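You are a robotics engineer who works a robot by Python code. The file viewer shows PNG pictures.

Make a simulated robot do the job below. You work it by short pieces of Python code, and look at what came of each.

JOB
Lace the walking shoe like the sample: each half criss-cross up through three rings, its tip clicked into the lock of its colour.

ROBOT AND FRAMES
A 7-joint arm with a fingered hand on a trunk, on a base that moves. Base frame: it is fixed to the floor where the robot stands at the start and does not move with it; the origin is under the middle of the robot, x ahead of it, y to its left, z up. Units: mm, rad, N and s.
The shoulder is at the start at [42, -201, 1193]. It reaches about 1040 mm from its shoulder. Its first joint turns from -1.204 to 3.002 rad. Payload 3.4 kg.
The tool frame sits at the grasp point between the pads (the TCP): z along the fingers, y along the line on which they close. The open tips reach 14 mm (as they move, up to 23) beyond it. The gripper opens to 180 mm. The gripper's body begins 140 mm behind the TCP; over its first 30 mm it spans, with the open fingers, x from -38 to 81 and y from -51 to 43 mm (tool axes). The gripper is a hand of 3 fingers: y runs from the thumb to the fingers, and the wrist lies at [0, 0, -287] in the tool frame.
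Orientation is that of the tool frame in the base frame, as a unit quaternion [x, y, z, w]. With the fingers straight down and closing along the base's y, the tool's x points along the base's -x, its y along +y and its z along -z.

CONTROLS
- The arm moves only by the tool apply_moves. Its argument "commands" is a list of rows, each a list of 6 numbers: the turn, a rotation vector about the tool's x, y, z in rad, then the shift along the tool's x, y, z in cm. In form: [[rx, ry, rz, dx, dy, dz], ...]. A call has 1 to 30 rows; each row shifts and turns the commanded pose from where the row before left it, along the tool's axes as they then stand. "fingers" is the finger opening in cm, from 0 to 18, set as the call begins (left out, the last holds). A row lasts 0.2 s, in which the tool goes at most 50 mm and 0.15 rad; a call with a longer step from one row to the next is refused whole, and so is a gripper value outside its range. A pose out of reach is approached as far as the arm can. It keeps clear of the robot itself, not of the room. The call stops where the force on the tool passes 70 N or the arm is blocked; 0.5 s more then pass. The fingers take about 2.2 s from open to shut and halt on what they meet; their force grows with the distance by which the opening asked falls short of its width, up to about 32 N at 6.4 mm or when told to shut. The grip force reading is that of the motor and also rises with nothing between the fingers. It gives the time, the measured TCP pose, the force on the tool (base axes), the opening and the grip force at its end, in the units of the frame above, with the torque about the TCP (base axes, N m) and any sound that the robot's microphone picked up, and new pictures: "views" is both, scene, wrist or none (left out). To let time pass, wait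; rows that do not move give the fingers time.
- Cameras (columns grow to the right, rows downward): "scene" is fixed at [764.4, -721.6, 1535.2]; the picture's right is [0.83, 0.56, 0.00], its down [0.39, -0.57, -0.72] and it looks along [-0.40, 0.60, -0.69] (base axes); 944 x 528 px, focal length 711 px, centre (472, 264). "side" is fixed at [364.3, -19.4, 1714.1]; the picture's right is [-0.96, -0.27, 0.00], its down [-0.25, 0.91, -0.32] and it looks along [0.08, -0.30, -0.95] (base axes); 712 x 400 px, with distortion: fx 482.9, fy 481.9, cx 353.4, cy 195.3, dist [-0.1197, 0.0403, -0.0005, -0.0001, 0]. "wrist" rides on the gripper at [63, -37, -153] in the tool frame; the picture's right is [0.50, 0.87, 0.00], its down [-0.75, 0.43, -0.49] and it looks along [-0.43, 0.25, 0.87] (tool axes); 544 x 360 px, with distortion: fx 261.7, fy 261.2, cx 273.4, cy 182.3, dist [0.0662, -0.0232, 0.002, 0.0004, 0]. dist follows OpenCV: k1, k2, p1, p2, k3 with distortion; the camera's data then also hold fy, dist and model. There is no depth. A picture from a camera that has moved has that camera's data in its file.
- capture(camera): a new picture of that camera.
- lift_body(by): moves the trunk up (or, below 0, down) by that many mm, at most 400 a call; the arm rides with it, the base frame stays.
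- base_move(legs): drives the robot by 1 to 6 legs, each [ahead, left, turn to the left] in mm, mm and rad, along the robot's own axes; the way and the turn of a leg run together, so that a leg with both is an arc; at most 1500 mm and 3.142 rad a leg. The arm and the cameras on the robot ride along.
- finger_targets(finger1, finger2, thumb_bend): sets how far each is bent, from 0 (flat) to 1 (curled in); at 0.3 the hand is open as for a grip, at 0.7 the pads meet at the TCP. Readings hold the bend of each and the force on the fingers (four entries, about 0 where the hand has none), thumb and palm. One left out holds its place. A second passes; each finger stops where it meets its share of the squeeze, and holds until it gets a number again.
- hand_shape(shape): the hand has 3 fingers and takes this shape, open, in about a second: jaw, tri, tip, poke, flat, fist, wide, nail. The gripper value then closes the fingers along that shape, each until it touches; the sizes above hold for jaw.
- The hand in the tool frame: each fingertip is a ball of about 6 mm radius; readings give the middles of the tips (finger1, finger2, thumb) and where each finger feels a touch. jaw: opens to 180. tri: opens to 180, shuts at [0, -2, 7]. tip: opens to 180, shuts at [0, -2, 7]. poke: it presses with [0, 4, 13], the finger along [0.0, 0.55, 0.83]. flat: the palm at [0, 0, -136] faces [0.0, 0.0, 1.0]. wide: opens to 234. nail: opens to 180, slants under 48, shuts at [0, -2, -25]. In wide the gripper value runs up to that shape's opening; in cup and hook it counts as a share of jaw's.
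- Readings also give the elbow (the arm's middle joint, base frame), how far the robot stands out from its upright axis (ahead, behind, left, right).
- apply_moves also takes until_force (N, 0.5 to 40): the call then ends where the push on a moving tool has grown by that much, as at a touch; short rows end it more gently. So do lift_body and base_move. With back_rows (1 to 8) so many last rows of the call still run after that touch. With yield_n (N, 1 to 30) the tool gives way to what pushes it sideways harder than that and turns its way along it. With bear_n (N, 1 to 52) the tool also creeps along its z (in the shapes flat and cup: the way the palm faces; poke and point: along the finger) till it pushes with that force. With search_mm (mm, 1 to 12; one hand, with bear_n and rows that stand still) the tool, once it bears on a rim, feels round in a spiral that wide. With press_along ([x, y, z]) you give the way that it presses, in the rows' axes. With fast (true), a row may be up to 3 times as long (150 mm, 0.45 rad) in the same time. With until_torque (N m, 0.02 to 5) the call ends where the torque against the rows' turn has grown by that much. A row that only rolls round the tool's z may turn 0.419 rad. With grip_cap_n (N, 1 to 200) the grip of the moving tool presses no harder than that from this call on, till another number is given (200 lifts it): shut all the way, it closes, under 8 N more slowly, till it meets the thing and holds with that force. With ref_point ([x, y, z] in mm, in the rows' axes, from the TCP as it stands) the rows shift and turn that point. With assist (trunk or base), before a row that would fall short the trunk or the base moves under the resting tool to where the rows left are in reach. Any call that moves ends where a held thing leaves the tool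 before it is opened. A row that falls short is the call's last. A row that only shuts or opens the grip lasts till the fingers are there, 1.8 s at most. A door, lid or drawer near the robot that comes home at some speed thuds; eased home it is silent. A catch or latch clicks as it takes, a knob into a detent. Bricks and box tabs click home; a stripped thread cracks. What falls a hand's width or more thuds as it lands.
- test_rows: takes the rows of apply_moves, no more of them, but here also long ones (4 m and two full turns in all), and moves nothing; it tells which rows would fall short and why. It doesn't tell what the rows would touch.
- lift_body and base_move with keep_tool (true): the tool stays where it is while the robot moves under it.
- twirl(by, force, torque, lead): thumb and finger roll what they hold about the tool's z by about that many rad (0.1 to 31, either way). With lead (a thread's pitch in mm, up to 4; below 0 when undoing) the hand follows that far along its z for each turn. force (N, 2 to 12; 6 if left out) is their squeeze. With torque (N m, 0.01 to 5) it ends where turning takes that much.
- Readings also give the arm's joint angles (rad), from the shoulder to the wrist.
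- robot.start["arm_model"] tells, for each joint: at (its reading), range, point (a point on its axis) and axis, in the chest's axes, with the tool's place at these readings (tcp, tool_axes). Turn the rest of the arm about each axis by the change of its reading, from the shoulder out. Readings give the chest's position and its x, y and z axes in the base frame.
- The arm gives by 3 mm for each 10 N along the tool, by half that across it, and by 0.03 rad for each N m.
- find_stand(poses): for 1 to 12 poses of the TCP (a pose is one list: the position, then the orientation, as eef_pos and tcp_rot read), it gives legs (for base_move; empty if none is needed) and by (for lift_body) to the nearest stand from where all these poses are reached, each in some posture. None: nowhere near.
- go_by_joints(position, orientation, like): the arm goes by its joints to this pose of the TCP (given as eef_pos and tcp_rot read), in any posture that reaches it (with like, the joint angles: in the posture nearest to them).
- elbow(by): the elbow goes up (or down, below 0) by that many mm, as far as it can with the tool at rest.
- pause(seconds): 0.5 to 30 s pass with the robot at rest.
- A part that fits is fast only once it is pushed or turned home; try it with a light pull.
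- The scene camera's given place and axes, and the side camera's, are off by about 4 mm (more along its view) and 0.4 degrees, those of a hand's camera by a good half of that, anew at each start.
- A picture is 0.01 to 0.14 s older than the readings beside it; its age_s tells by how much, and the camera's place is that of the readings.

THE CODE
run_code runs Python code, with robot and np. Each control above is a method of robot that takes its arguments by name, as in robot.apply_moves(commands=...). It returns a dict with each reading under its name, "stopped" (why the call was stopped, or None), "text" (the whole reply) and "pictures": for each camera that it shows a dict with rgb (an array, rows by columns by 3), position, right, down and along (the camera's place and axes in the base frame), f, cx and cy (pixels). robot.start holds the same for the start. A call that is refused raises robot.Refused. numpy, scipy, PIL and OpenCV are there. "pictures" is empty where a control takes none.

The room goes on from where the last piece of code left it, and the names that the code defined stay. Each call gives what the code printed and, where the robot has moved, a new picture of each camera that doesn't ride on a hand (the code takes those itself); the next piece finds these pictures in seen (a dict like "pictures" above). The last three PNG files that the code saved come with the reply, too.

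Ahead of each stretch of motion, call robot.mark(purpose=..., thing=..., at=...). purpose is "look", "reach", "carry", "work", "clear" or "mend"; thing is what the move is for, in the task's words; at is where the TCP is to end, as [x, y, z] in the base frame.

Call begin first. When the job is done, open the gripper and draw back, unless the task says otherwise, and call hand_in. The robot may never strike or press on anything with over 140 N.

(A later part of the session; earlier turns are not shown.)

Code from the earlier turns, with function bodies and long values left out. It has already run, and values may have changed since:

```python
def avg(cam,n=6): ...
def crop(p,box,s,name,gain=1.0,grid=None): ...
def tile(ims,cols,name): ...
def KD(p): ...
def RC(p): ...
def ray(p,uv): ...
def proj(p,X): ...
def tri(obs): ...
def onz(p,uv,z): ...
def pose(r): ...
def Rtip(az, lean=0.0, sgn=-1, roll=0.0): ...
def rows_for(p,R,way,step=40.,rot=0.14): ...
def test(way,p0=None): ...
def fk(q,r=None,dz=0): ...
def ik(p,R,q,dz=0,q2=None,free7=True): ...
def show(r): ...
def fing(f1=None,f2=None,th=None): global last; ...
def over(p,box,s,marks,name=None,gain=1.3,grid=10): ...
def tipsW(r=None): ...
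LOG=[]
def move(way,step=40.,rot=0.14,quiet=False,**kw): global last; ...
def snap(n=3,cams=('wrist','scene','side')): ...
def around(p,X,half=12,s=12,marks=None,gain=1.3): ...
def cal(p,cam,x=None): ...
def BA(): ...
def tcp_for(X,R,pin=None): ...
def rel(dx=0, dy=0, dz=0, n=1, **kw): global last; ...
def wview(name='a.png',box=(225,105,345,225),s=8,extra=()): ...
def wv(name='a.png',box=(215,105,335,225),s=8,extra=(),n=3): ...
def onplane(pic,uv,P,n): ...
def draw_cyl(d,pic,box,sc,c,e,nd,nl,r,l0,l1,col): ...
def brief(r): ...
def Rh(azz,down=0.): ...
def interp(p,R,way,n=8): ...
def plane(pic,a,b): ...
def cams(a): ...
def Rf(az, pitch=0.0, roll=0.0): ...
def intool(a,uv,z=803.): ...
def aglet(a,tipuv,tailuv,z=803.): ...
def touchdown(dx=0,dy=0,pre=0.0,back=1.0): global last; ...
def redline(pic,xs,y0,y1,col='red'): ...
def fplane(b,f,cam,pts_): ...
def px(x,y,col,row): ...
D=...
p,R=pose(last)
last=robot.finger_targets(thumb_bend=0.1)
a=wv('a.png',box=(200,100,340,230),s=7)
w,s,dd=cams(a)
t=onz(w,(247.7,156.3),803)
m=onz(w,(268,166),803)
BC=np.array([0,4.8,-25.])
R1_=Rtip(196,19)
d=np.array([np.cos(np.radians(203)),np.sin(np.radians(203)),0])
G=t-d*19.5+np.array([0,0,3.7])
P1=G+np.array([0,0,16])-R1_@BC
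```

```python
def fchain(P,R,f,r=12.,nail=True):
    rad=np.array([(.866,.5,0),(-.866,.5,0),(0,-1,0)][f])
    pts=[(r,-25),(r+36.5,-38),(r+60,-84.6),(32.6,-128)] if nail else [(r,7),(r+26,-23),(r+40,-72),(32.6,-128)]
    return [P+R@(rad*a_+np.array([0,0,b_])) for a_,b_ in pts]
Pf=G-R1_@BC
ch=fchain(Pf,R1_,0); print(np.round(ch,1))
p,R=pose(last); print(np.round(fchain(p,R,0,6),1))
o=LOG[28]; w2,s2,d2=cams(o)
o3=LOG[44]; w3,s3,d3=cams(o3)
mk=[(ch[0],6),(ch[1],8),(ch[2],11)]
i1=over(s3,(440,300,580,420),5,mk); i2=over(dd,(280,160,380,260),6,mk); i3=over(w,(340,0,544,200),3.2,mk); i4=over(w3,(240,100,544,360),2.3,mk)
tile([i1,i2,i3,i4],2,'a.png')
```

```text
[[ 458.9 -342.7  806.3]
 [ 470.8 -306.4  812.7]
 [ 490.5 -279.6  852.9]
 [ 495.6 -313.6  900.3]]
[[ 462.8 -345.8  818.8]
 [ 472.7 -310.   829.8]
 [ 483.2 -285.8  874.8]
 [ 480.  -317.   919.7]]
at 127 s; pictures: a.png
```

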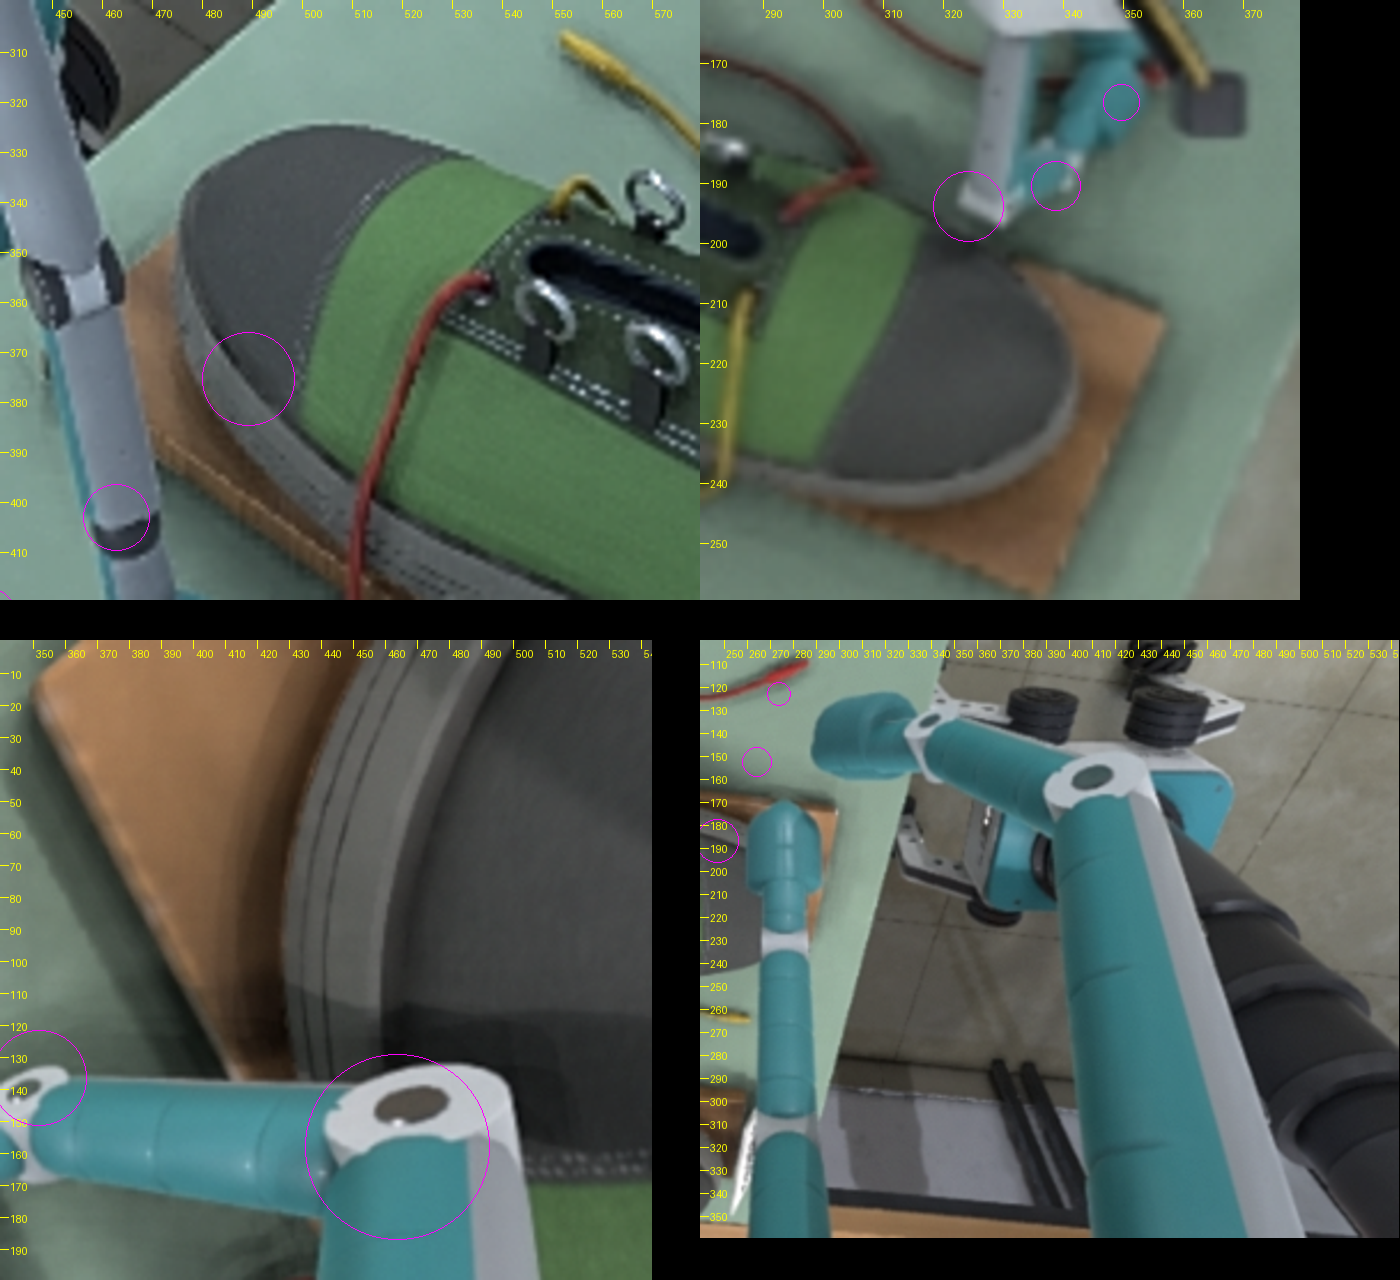

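```python
R1_=Rtip(196,18)
P1=G+np.array([0,0,16])-R1_@BC
robot.mark(purpose='reach',thing='red lace tip',at=[float(x) for x in G-R1_@BC])
move([(P1,R1_)],rot=0.06,fingers=1.5)
for i in range(4):
    print(last['clock'],last['fingertips'],last['grip_width'])
    if abs(last['grip_width']-15)<2.0 and last['fingertips'][0][0]>10.3: break
    last=robot.pause(seconds=0.5)
```

```text
t 128.3 stop None pos [450.2, -356.7, 800.0] F [-0.2, 0.1, -0.6] T [-0.02, 0.0, -0.02]
 bend [0.72, 0.72, 0.4] ff [0.1, 0.0, 0.1, 0.0, 0.0, 0.0] tips [[12.0, 7.4, -25.1], [-12.1, 6.9, -24.6], [0.3, -73.9, 7.5]] w 73.8 gf 0.0
 q [-1.047, 2.262, 0.536, 1.604, -1.189, 1.22, -2.985] elbow [286.9, -485.6, 1283.3]
  joints allow a turn about the tool's z of [6.109, 0.0]
  err [ 1.36 -0.29 -0.41] [-0.12 -0.34  0.09]
128.3 [[12.0, 7.4, -25.1], [-12.1, 6.9, -24.6], [0.3, -73.9, 7.5]] 73.8
129.1 [[12.0, 7.4, -25.1], [-12.1, 6.9, -24.6], [-0.2, -40.3, 2.9]] 41.6
129.9 [[10.4, 6.0, -25.9], [-8.8, 7.0, -25.8], [-0.4, -17.1, -26.0]] 18.8
130.4 [[11.1, 7.4, -25.0], [-12.2, 7.5, -25.3], [0.3, -14.2, -25.2]] 15.8
at 130 s; pictures: scene, side
```

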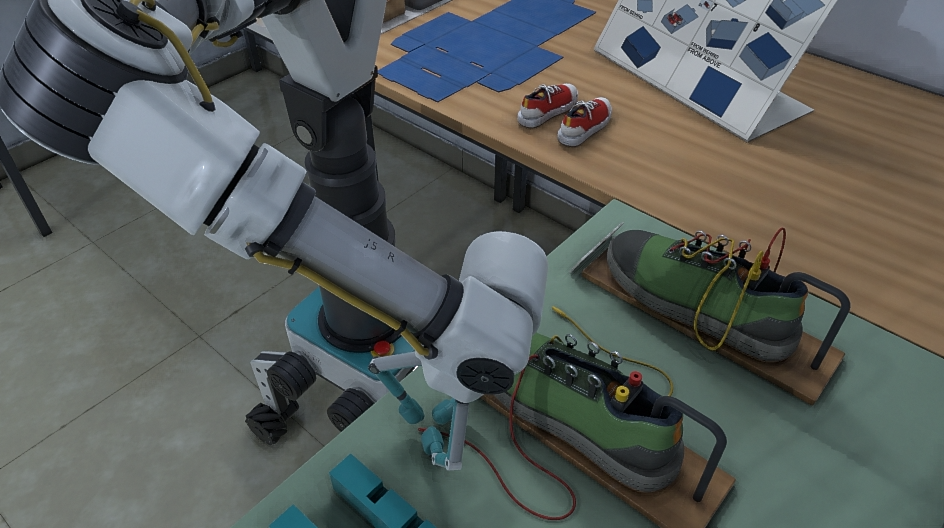

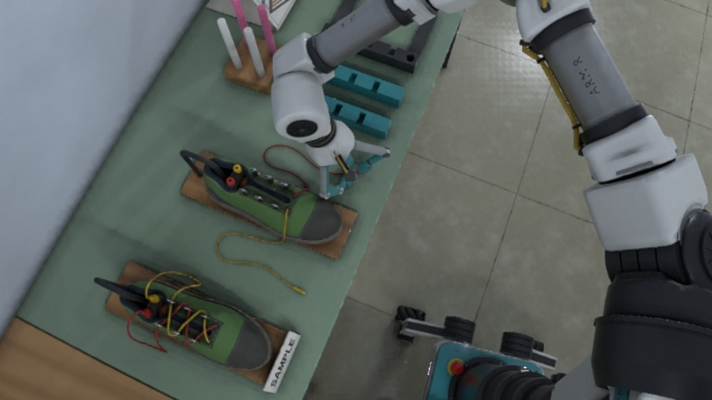

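```python
fing(th=0.05)
a=wv('a.png',box=(200,100,340,230),s=7)
```

```text
t 131.8 stop None pos [450.4, -356.9, 800.0] F [-0.2, 0.1, -1.1] T [0.0, 0.03, 0.01]
 bend [0.72, 0.72, 0.48] ff [0.1, 0.1, 0.0, 0.1, 0.0, 0.0] tips [[11.1, 7.4, -25.0], [-12.2, 7.5, -25.3], [0.4, -34.9, -13.5]] w 30.3 gf 0.1
 q [-1.047, 2.262, 0.536, 1.604, -1.19, 1.22, -2.985] elbow [286.9, -485.6, 1283.3]
  mean force [0.04, -0.13, -0.02]
at 132 s; pictures: scene, side, a.png
```

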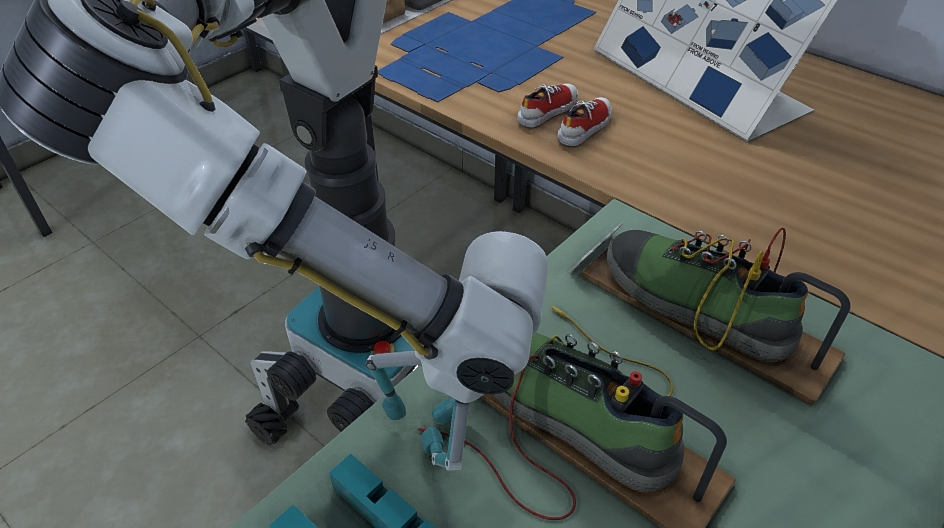

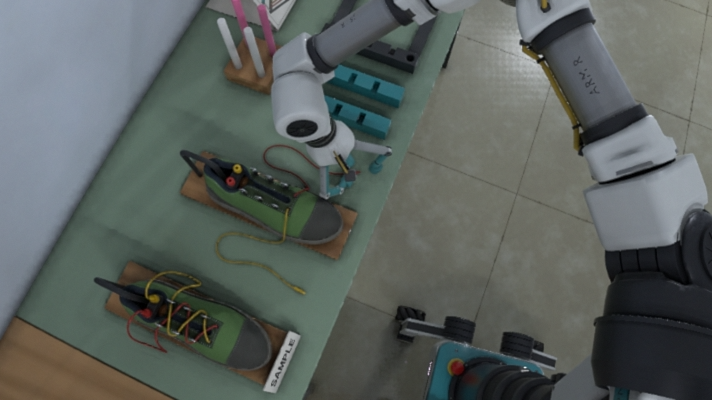

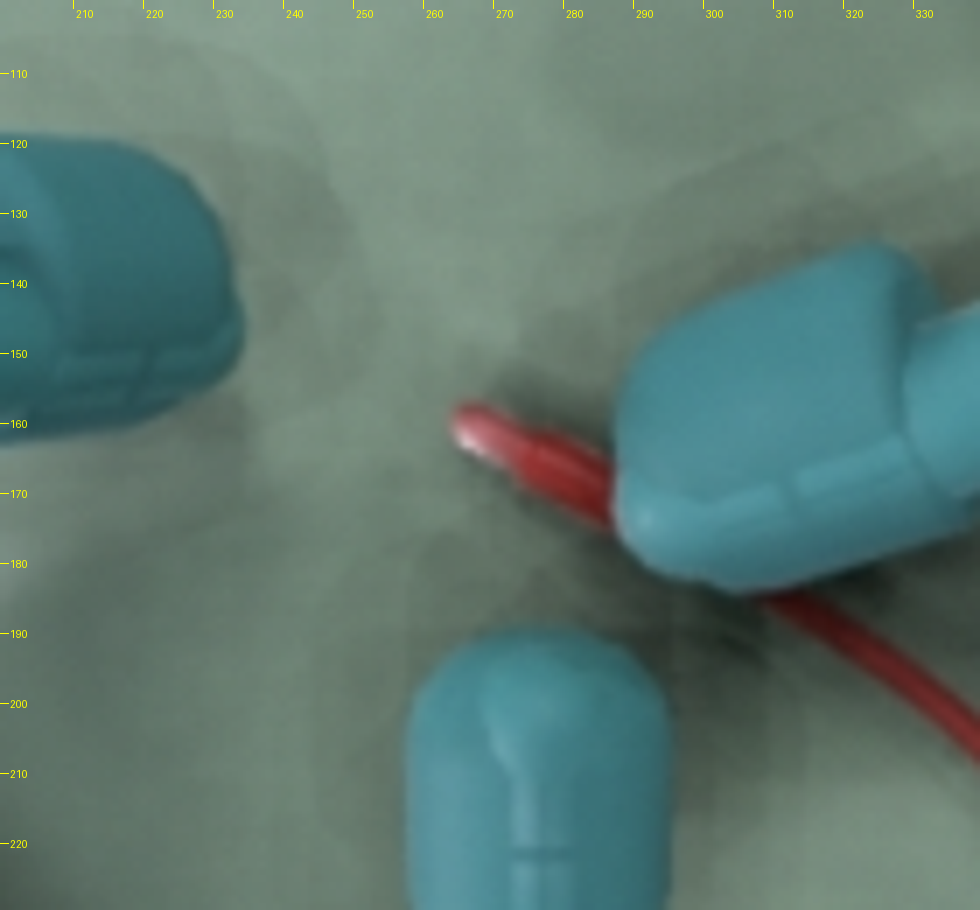

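```python
def wrow(v,R): return [0,0,0]+[float(x) for x in R.T@np.array(v,float)/10]
def tdown(v0,n0=1,back=0.8,step=0.4,n=22):
    # world shift v0 in n0 rows, then straight down to a touch, and back
    global last
    p,R=pose(last)
    rows=[wrow(np.array(v0)/n0,R)]*n0+[wrow([0,0,-step],R)]*n+[wrow([0,0,back],R)]
    last=robot.apply_moves(commands=rows,until_force=1.0,back_rows=1); brief(last)
    print([l for l in last['text'].split('\n') if 'touch' in l])
    for i in range(4):
        if max(last['finger forces'][:2])<0.25: break
        last=robot.apply_moves(commands=[wrow([0,0,0.3],R)]); brief(last)
w,s,dd=cams(a)
t=onz(w,(264.3,159.8),803); m=onz(w,(284,169.5),803); d_=(t-m)/np.linalg.norm(t-m); print(t,np.degrees(np.arctan2(d_[1],d_[0]))%360)
p,R=pose(last)
G=t-d*19.3+np.array([0,0,3.7]); dv=G-R@BC-p; print(dv)
last=robot.apply_moves(commands=[wrow(np.array([dv[0],dv[1],dv[2]+8])/16,R)]*16); brief(last); print(last['fingertips'])
a=wv('a.png',box=(200,100,340,230),s=7)
```

```text
[ 441.6  -360.91  803.  ] 204.43199770354633
[ -2.71   0.08 -15.66]
t 135.7 None pos [446.0, -356.0, 794.3] F [0.8, 0.4, -0.2] ff [0.1, 0.1] tips [[11.1, 7.4, -25.0], [-12.2, 7.5, -25.3]] bend [0.72, 0.72, 0.48] touch None
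[[11.1, 7.4, -25.0], [-12.2, 7.5, -25.3], [0.1, -78.3, 2.2]]
at 136 s; pictures: scene, side, a.png
```

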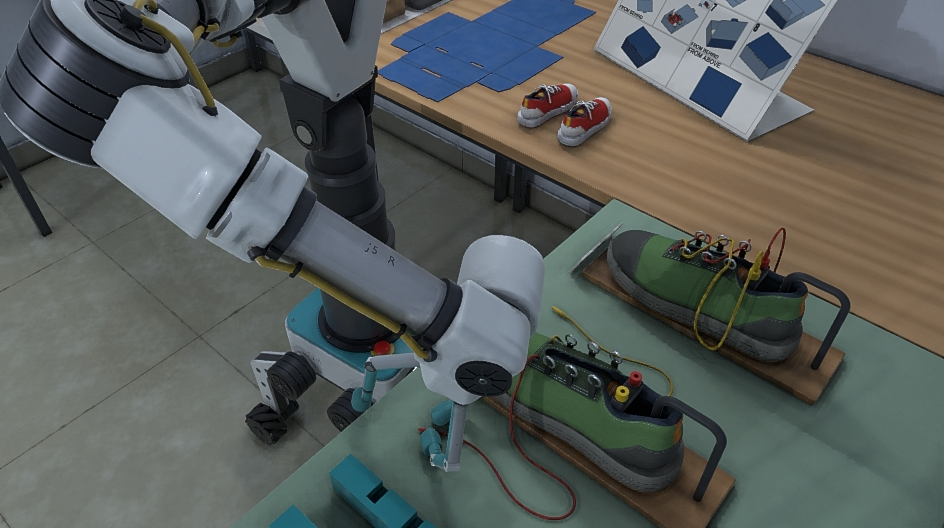

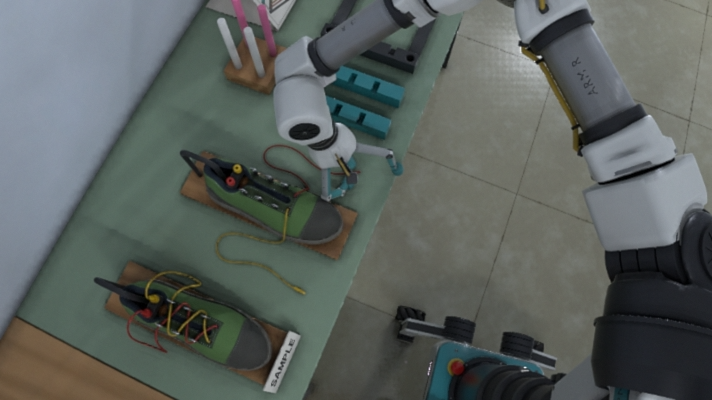

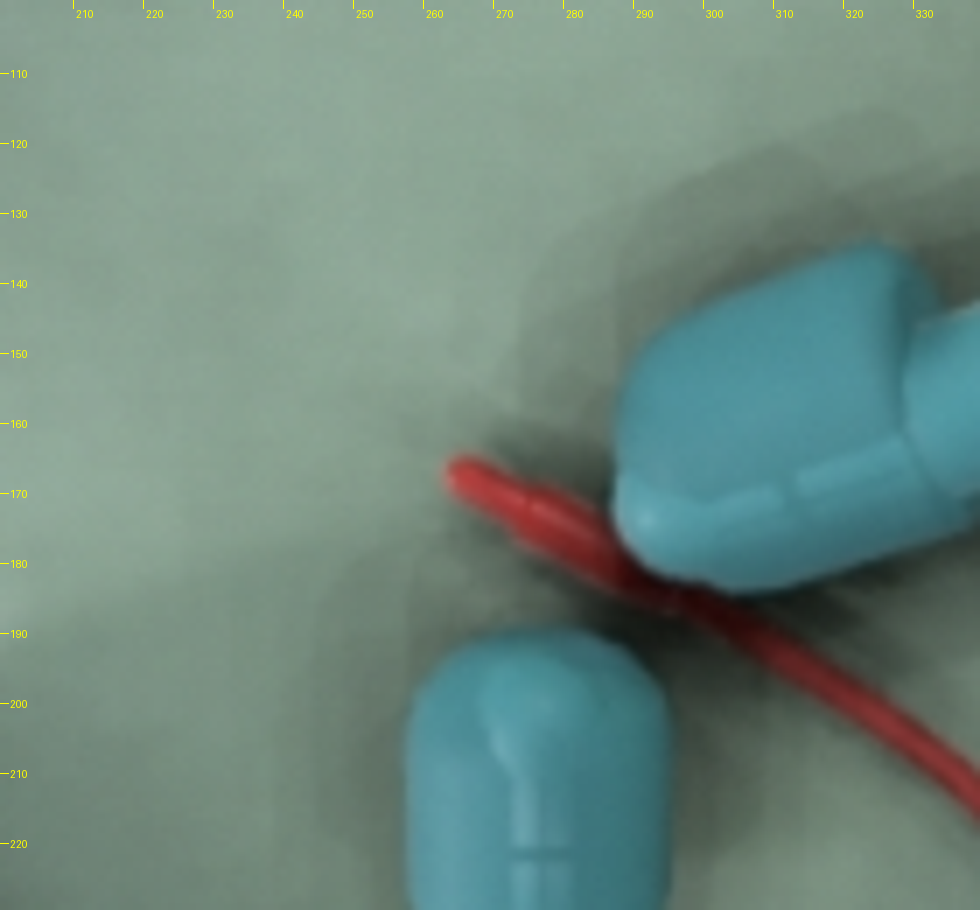

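```python
w,s,dd=cams(a)
t=onz(w,(263.2,167.0),803); m=onz(w,(286,179.5),803); d_=(t-m)/np.linalg.norm(t-m); print(t,np.degrees(np.arctan2(d_[1],d_[0]))%360)
p,R=pose(last)
G=t-d*19.3+np.array([0,0,3.7]); dv=G-R@BC-p; print(dv)
last=robot.apply_moves(commands=[wrow(np.array([dv[0],dv[1],-2.0])/8,R)]*8,grip_cap_n=200); print(last['clock'],last['fingertips'])
if last['fingertips'][2][1]>-100:
    last=robot.pause(seconds=1.0); print(last['clock'],last['fingertips'])
tdown([0,0,-2.0]); print(last['fingertips'])
a=wv('a.png',box=(200,100,340,230),s=7)
print(np.round(tipsW(),1))
```

```text
[ 441.51 -360.65  803.  ] 201.89401950036327
[ 1.6  -0.56 -9.96]
137.5 [[11.1, 7.4, -25.0], [-12.2, 7.5, -25.3], [0.4, -132.2, -9.6]]
t 139.0 None pos [447.7, -357.0, 790.1] F [-0.6, -0.7, 0.4] ff [0.3, 0.0] tips [[11.1, 7.4, -25.0], [-12.2, 7.5, -25.3]] bend [0.72, 0.72, 0.03] touch [[72.3, 42.9, -76.8], None, None]
['touch: [[72.3, 42.9, -76.8], -, -]', 'a touch in row 4; it went on from row 24']
t 139.3 None pos [447.7, -357.0, 790.2] F [-0.4, -0.1, 0.4] ff [0.5, 0.1] tips [[11.1, 7.4, -25.0], [-12.2, 7.5, -25.3]] bend [0.72, 0.72, 0.03] touch [[71.3, 43.9, -76.9], None, None]
t 140.0 None pos [446.7, -356.6, 792.4] F [-0.4, 0.9, 0.0] ff [0.1, 0.0] tips [[11.1, 7.4, -25.0], [-12.2, 7.5, -25.3]] bend [0.72, 0.72, 0.03] touch None
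[[11.1, 7.4, -25.0], [-12.2, 7.5, -25.3], [0.4, -132.2, -9.6]]
[[ 457.7 -341.8  814. ]
 [ 464.3 -364.2  814.3]
 [ 328.3 -390.2  841.5]]
at 140 s; pictures: scene, side, a.png
```

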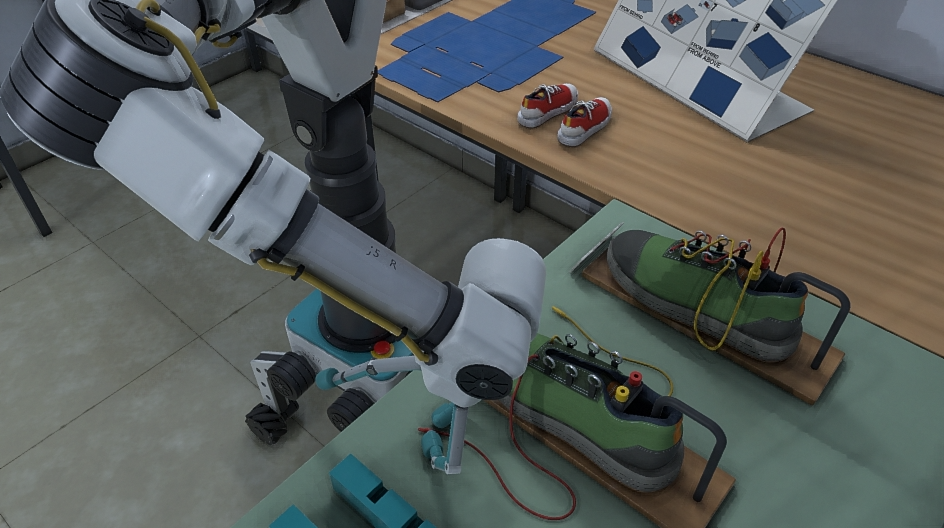

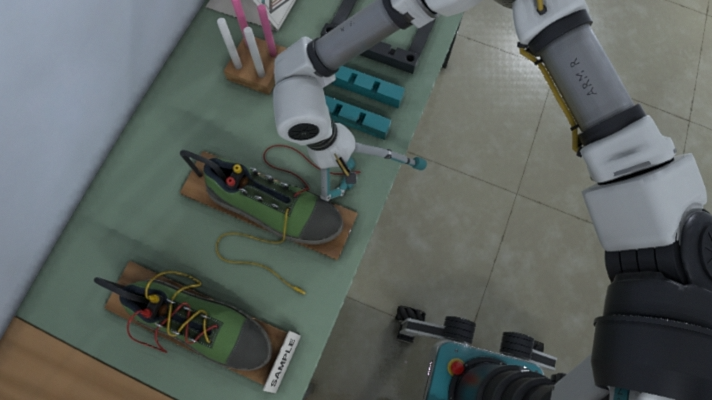

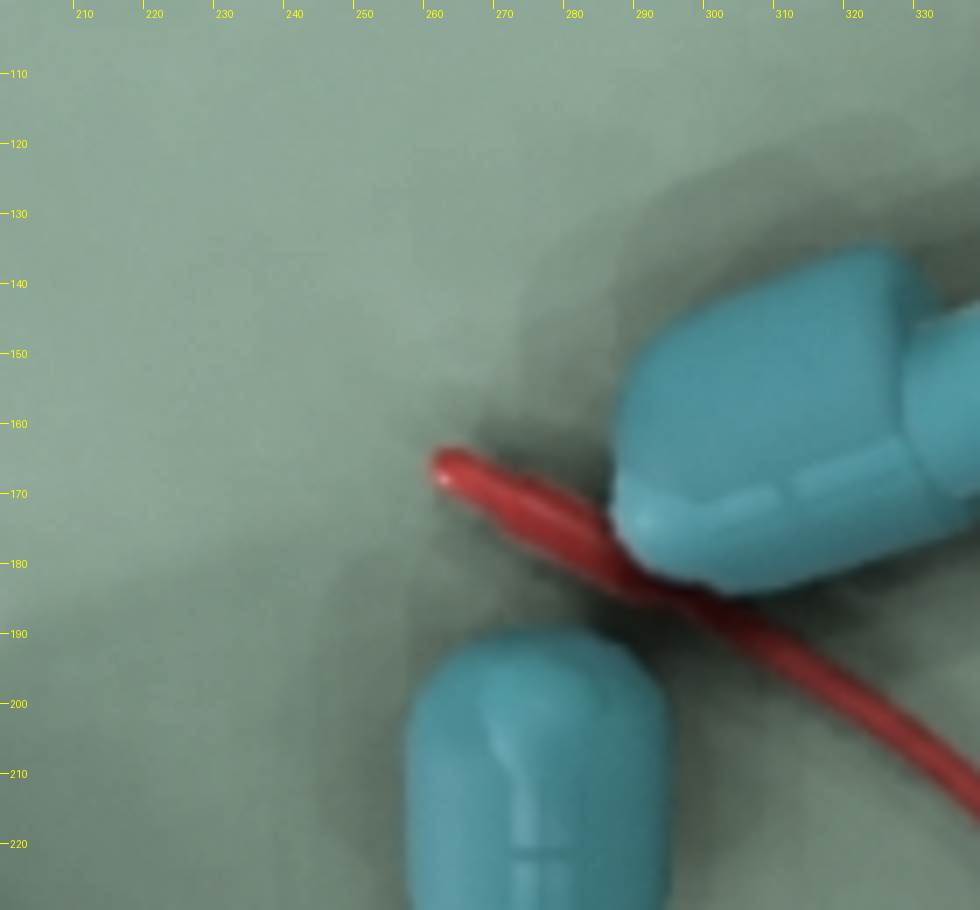

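```python
p,R=pose(last)
print('knuckle touch at',p+R@np.array([72.3,42.9,-76.8]))
R1_=Rtip(196,12,roll=-2)
Gm=np.array([460.2,-353.4,0])
w,s,dd=cams(a)
t=onz(w,(261.3,166.0),803); print(t, t-d*19.3)
G=t-d*19.3+np.array([0,0,3.7])
move([(G+np.array([0,0,4.5])-R1_@BC,R1_)],rot=0.04)
tdown([0,0,-1.0]); print(last['fingertips'])
a=wv('a.png',box=(200,100,340,230),s=7)
print(np.round(tipsW(),1))
```

```text
knuckle touch at [ 488.26 -269.23  852.44]
[ 441.8  -360.63  803.  ] [ 459.56 -353.09  803.  ]
t 141.1 stop None pos [450.3, -355.2, 787.0] F [0.0, -0.1, 0.7] T [-0.02, -0.01, 0.01]
 bend [0.72, 0.72, 0.03] ff [0.0, 0.0, 0.1, 0.0, 0.0, 0.0] tips [[11.1, 7.4, -25.0], [-12.2, 7.5, -25.3], [0.4, -132.2, -9.6]] w 124.5 gf 0.1
 q [-1.04, 2.189, 0.532, 1.653, -1.23, 1.122, -2.986] elbow [263.6, -503.4, 1275.9]
  joints allow a turn about the tool's z of [6.283, 0.0]
  err [ 0.47 -0.17 -0.76] [-0.27  0.07 -0.31]
t 143.6 None pos [449.3, -355.8, 785.5] F [-0.1, -0.2, -0.2] ff [0.1, 0.0] tips [[11.1, 7.4, -25.0], [-12.2, 7.5, -25.3]] bend [0.72, 0.72, 0.03] touch None
['a touch in row 7; it went on from row 24']
[[11.1, 7.4, -25.0], [-12.2, 7.5, -25.3], [0.4, -132.2, -9.6]]
[[ 458.5 -342.5  808.7]
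 [ 464.9 -364.8  808.3]
 [ 327.  -390.9  822.5]]
at 144 s; pictures: scene, side, a.png
```

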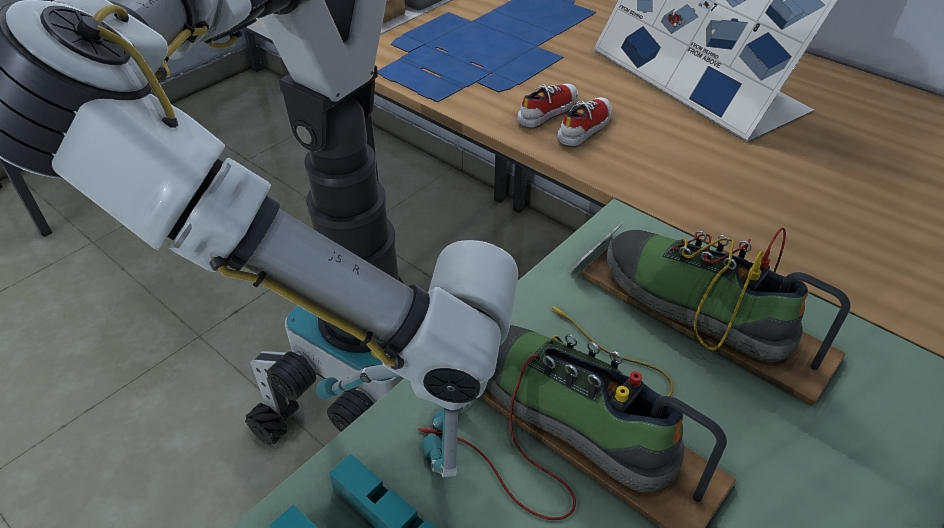

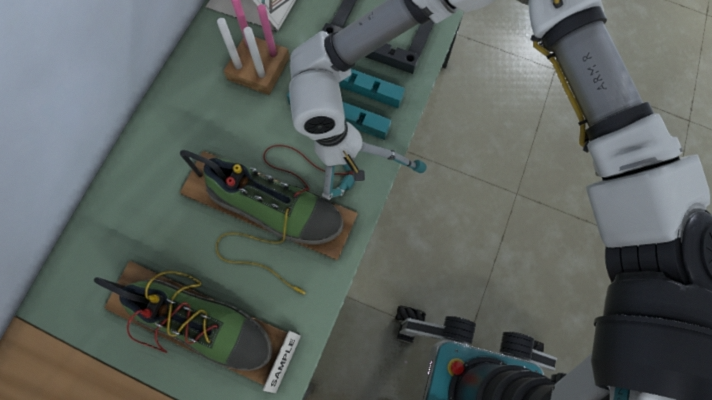

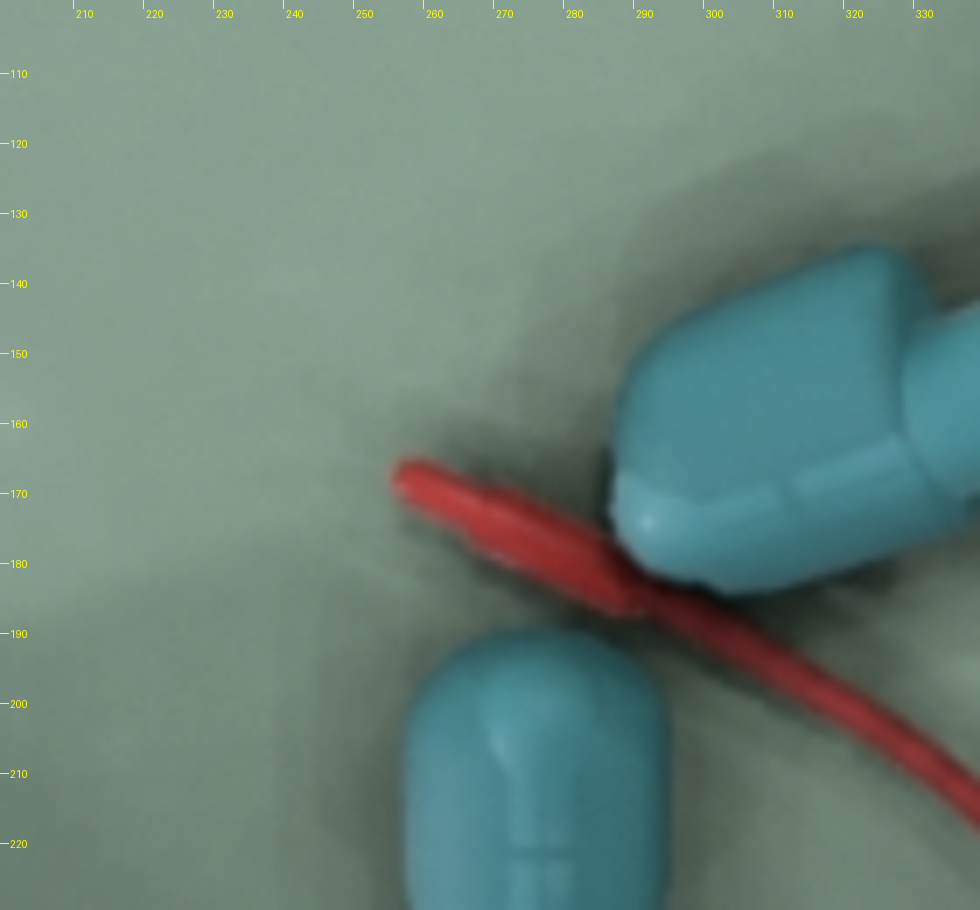

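```python
r0=LOG[-2]['r']; p0,R0=pose(r0); J=np.array([64,37,-84.6])
p0=np.array([447.7,-357.0,790.6])
Tp=p0+R0@np.array([72,43.4,-76.8]); J0=p0+R0@J; n=(J0-Tp)/np.linalg.norm(J0-Tp)
p,R=pose(last); J1=p+R@J
print(n,np.linalg.norm(J0-Tp),(J1-J0)@n,J0,J1)
for i in (52,len(LOG)-1):
    o=LOG[i]; pp,RR=pose(o['r']); print([round(float(x[2]),1) for x in fchain(pp,RR,0,14)],[round(float(x[2]),1) for x in fchain(pp,RR,1,14)])
aglet(LOG[52],(249.3,166.8),(289,183)); aglet(a,(255.5,167.2),(292,185))
print(intool(a,(255.5,167.2)),intool(a,(292,185)))
```

```text
[-0.11 -0.68  0.73] 12.876334882255943 4.702178338201879 [ 488.42 -278.48  859.88] [ 484.51 -281.97  862.52]
[806.3, 817.2, 862.2, 907.6] [806.3, 817.2, 862.2, 907.6]
[808.9, 818.8, 862.5, 908.1] [808.1, 816.0, 858.4, 906.3]
tip [ 445.65 -360.49  803.  ] tail [ 468.6  -350.11  803.  ] len 25.2 az 204.3
tip [ 441.64 -361.52  803.  ] tail [ 463.94 -352.48  803.  ] len 24.1 az 202.1
[ -2.87 -12.4  -15.35] [ -0.2   11.01 -20.26]
at 144 s; pictures: none, as the robot has not moved
```

```python
def pr(r): print('t',r['clock'],r['stopped'],r['shape'],'pos',r['eef_pos'],'ff',r['finger forces'][:3],'gf',r['gripper_force'],'tips',r['fingertips'],'touch',r.get('touch'))
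last=robot.apply_moves(commands=[[0,0,0,-0.06,0.06,0.0]],fingers=0.0,grip_cap_n=12); pr(last)
last=robot.finger_targets(thumb_bend=0.05); pr(last)
a=wv('a.png',box=(200,100,340,230),s=7)
```

```text
t 148.8 None nail pos [444.9, -356.2, 785.2] ff [0.1, 0.0, 0.1] gf 11.7 tips [[-0.1, 1.7, -27.3], [0.6, -7.5, -31.4], [0.5, -83.9, 8.1]] touch [None, None, [-0.8, -80.0, 3.3]]
t 150.5 None fingers pos [449.9, -355.1, 784.7] ff [0.1, 0.1, 0.0] gf 0.0 tips [[-0.1, 1.7, -27.3], [0.6, -7.5, -31.4], [0.4, -114.8, -4.2]] touch None
at 151 s; pictures: scene, side, a.png
```

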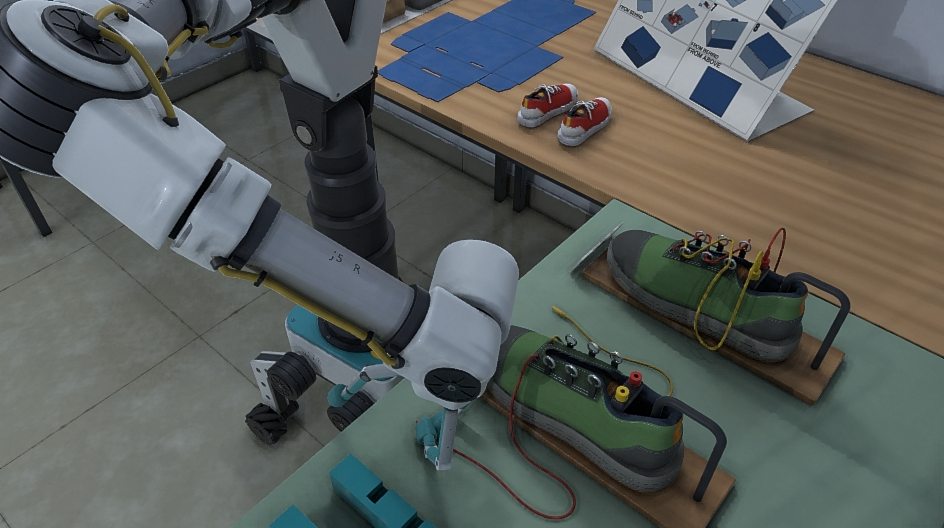

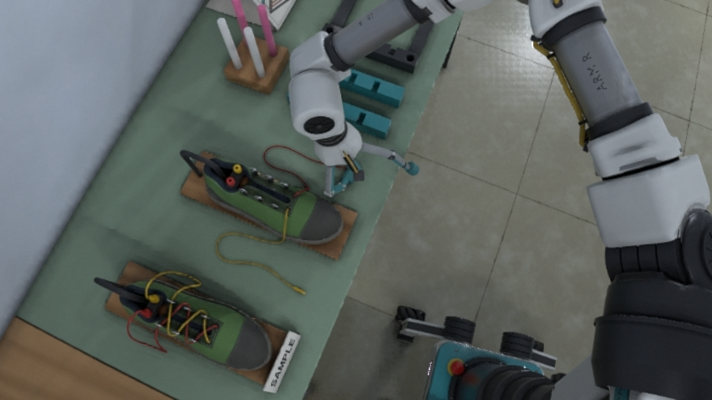

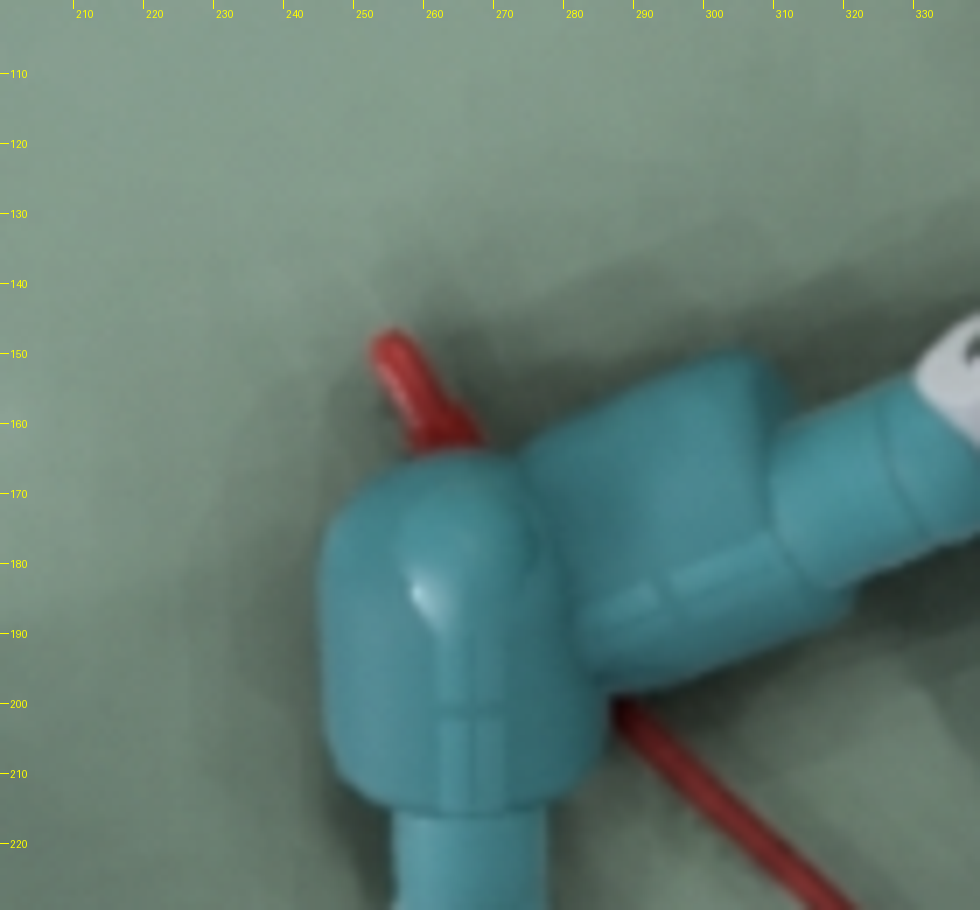

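```python
for i,o in enumerate(LOG):
    r=o['r']
    if r.get('touch'):
        print(i,r['clock'],r['finger forces'][:3],'tips',r['fingertips'][:2],'touch',r['touch'][:2], [None if t is None else (np.array(t)-np.array(f)).round(1).tolist() for t,f in zip(r['touch'],r['fingertips'])])
ims=[crop(LOG[i]['wrist'],(225,115,325,215),4.5,None,1.3,10) for i in (29,30,31,38,39,40)]
tile(ims,3,'a.png')
```

```text
4 15.2 [1.3, 2.1, 0.1] tips [[15.0, 9.4, 7.8], [-14.7, 8.4, 8.0]] touch [[15.6, 8.0, 14.5], [-15.5, 7.6, 14.7]] [[0.6, -1.4, 6.7], [-0.8, -0.8, 6.7], None]
5 17.6 [0.5, 2.9, 0.0] tips [[6.0, 6.7, 5.1], [-5.0, 2.8, 7.9]] touch [[2.6, 5.2, 10.7], [-4.8, 3.0, 14.7]] [[-3.4, -1.5, 5.6], [0.2, 0.2, 6.8], None]
6 19.1 [0.0, 0.3, 0.0] tips [[11.6, 8.5, 6.5], [2.1, 0.7, 5.9]] touch [None, [6.1, -0.1, 9.7]] [None, [4.0, -0.8, 3.8], None]
7 19.9 [0.0, 1.2, 0.0] tips [[13.4, 8.2, 6.9], [-13.4, 8.3, 6.8]] touch [None, [-13.0, 6.6, 15.2]] [None, [0.4, -1.7, 8.4], None]
8 21.6 [0.0, 1.3, 0.0] tips [[13.4, 8.2, 6.9], [-14.7, 7.1, 6.9]] touch [None, [-12.8, 7.9, 14.6]] [None, [1.9, 0.8, 7.7], None]
9 23.9 [1.1, 1.3, 0.0] tips [[8.9, 7.1, 6.9], [-6.0, 4.3, 7.4]] touch [[10.3, 4.0, 13.9], [-5.0, 3.8, 13.5]] [[1.4, -3.1, 7.0], [1.0, -0.5, 6.1], None]
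10 25.2 [0.6, 0.1, 0.0] tips [[8.2, 4.2, 7.2], [-6.2, 3.0, 6.8]] touch [[7.6, 3.5, 14.9], None] [[-0.6, -0.7, 7.7], None, None]
13 30.6 [1.0, 0.4, 0.1] tips [[9.6, 5.4, 6.7], [-9.5, 6.2, 7.4]] touch [[9.1, 4.9, 15.4], [-9.4, 4.2, 15.3]] [[-0.5, -0.5, 8.7], [0.1, -2.0, 7.9], None]
18 37.8 [0.0, 0.7, 0.0] tips [[7.1, 4.4, 6.5], [-7.0, 5.6, 7.7]] touch [None, [-8.4, 2.8, 14.5]] [None, [-1.4, -2.8, 6.8], None]
21 46.0 [0.6, 0.0, 0.1] tips [[12.0, 7.5, 7.2], [-12.9, 7.5, 6.7]] touch [[12.9, 6.6, 14.7], None] [[0.9, -0.9, 7.5], None, None]
29 74.7 [0.1, 2.9, 0.1] tips [[13.6, 7.8, 7.9], [-12.4, 7.8, 8.1]] touch [None, [-13.9, 5.7, 14.9]] [None, [-1.5, -2.1, 6.8], None]
30 76.6 [13.1, 13.3, 0.0] tips [[4.5, -0.2, 4.6], [-4.4, 1.1, 6.3]] touch [[1.9, 2.4, 11.6], [-2.6, 3.4, 12.0]] [[-2.6, 2.6, 7.0], [1.8, 2.3, 5.7], None]
31 78.1 [13.3, 14.4, 0.1] tips [[5.3, -0.2, 5.4], [-4.6, 2.9, 6.6]] touch [[4.0, 2.2, 12.7], [-3.6, 3.1, 12.2]] [[-1.3, 2.4, 7.3], [1.0, 0.2, 5.6], None]
39 92.7 [7.9, 8.8, 0.1] tips [[4.1, -0.1, 5.2], [-5.3, 4.3, 5.5]] touch [[2.1, 3.0, 12.2], [-3.0, 2.7, 11.8]] [[-2.0, 3.1, 7.0], [2.3, -1.6, 6.3], None]
40 94.1 [7.3, 8.5, 0.0] tips [[4.1, -0.1, 5.2], [-3.9, 4.5, 5.7]] touch [[0.5, 3.1, 11.9], [-3.1, 4.1, 12.5]] [[-3.6, 3.2, 6.7], [0.8, -0.4, 6.8], None]
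at 151 s; pictures: a.png
```

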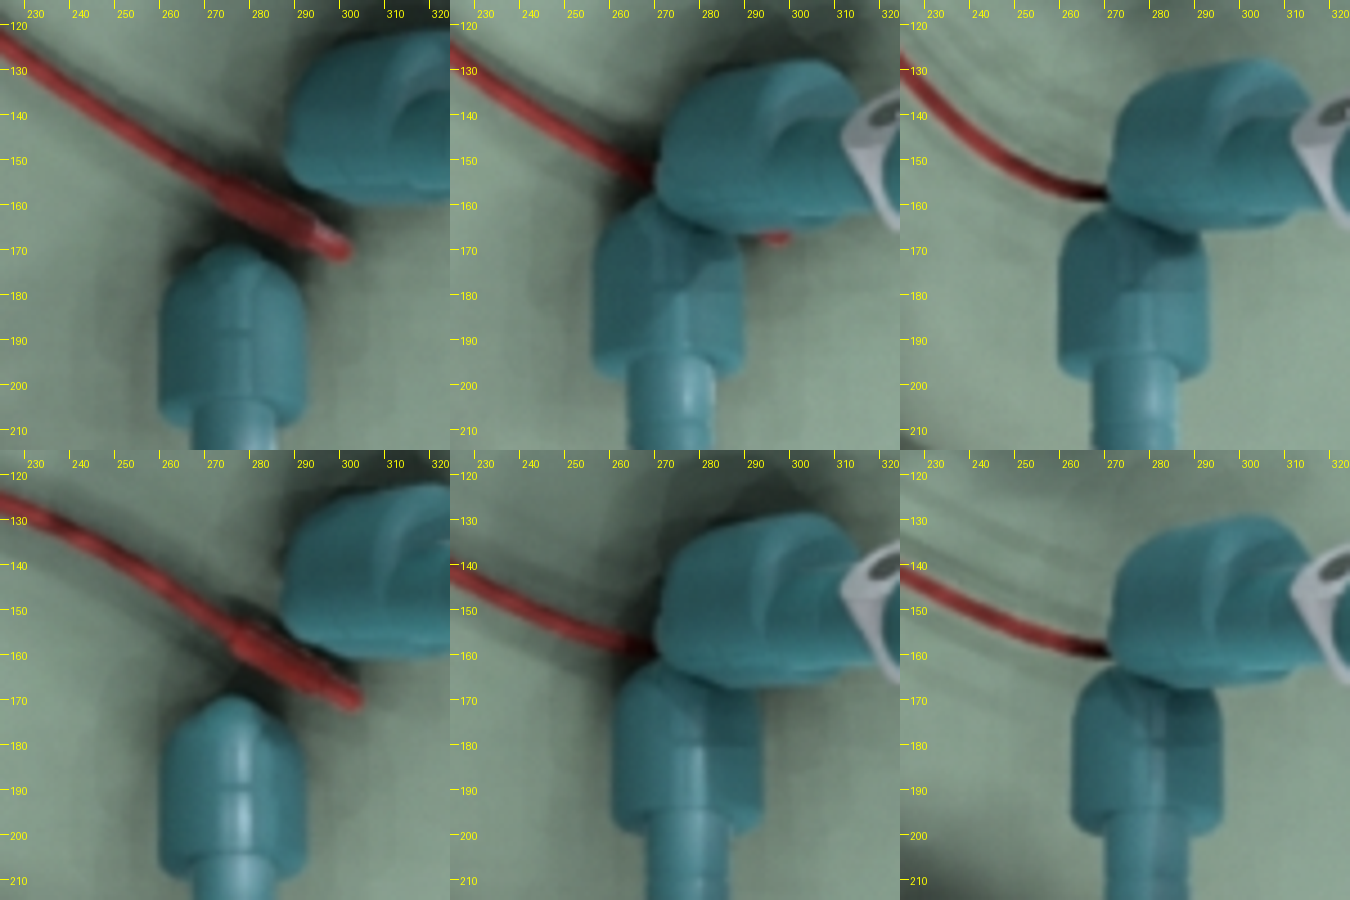

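```python
w,s,dd=cams(a)
t=onz(w,(254.3,147.3),803); m=onz(w,(264,163),803); d=(t-m)/np.linalg.norm(t-m); az=np.degrees(np.arctan2(d[1],d[0]))%360; print(t,az)
p,R=pose(last)
R1_=Rtip(az,8)
BS=np.array([0,2.8,7.])
G=t-d*19.3
P1=G+np.array([0,0,50])-R1_@BS
robot.mark(purpose='mend',thing='red lace tip',at=[float(x) for x in P1])
move([(p+np.array([0,0,25]),R,15),(P1,R1_)],grip_cap_n=200)
fing(0.675,0.675,0.15)
a=wv('a.png',box=(200,100,340,230),s=7)
```

```text
[ 433.06 -353.22  803.  ] 167.67542827916444
t 152.4 stop None pos [451.2, -356.3, 860.5] F [-0.1, 0.1, -0.1] T [-0.03, -0.02, -0.01]
 bend [0.76, 0.79, 0.04] ff [0.1, 0.0, 0.0, 0.0, 0.0, 0.1] tips [[-0.1, 1.7, -27.3], [0.6, -7.5, -31.4], [0.5, -130.8, -10.5]] w 120.0 gf 0.1
 q [-0.798, 2.091, 0.468, 1.751, -1.206, 1.187, -2.522] elbow [213.1, -527.4, 1306.9]
  joints allow a turn about the tool's z of [5.934, -0.524]
  err [1.04 0.65 0.18] [0.07 0.23 0.2 ]
t 153.8 stop None pos [451.0, -356.6, 860.4] F [-0.7, 0.7, 0.1] T [0.0, 0.0, 0.01]
 bend [0.71, 0.75, 0.17] ff [0.0, 0.0, 0.0, 0.1, 0.0, 0.0] tips [[5.2, 4.2, 2.2], [4.6, -3.8, -8.9], [0.8, -118.0, -1.8]] w 107.4 gf 0.1
 q [-0.798, 2.093, 0.468, 1.751, -1.208, 1.187, -2.522] elbow [214.3, -527.1, 1306.5]
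  mean force [-0.07, -0.05, 0.1]
at 154 s; pictures: scene, side, a.png
```

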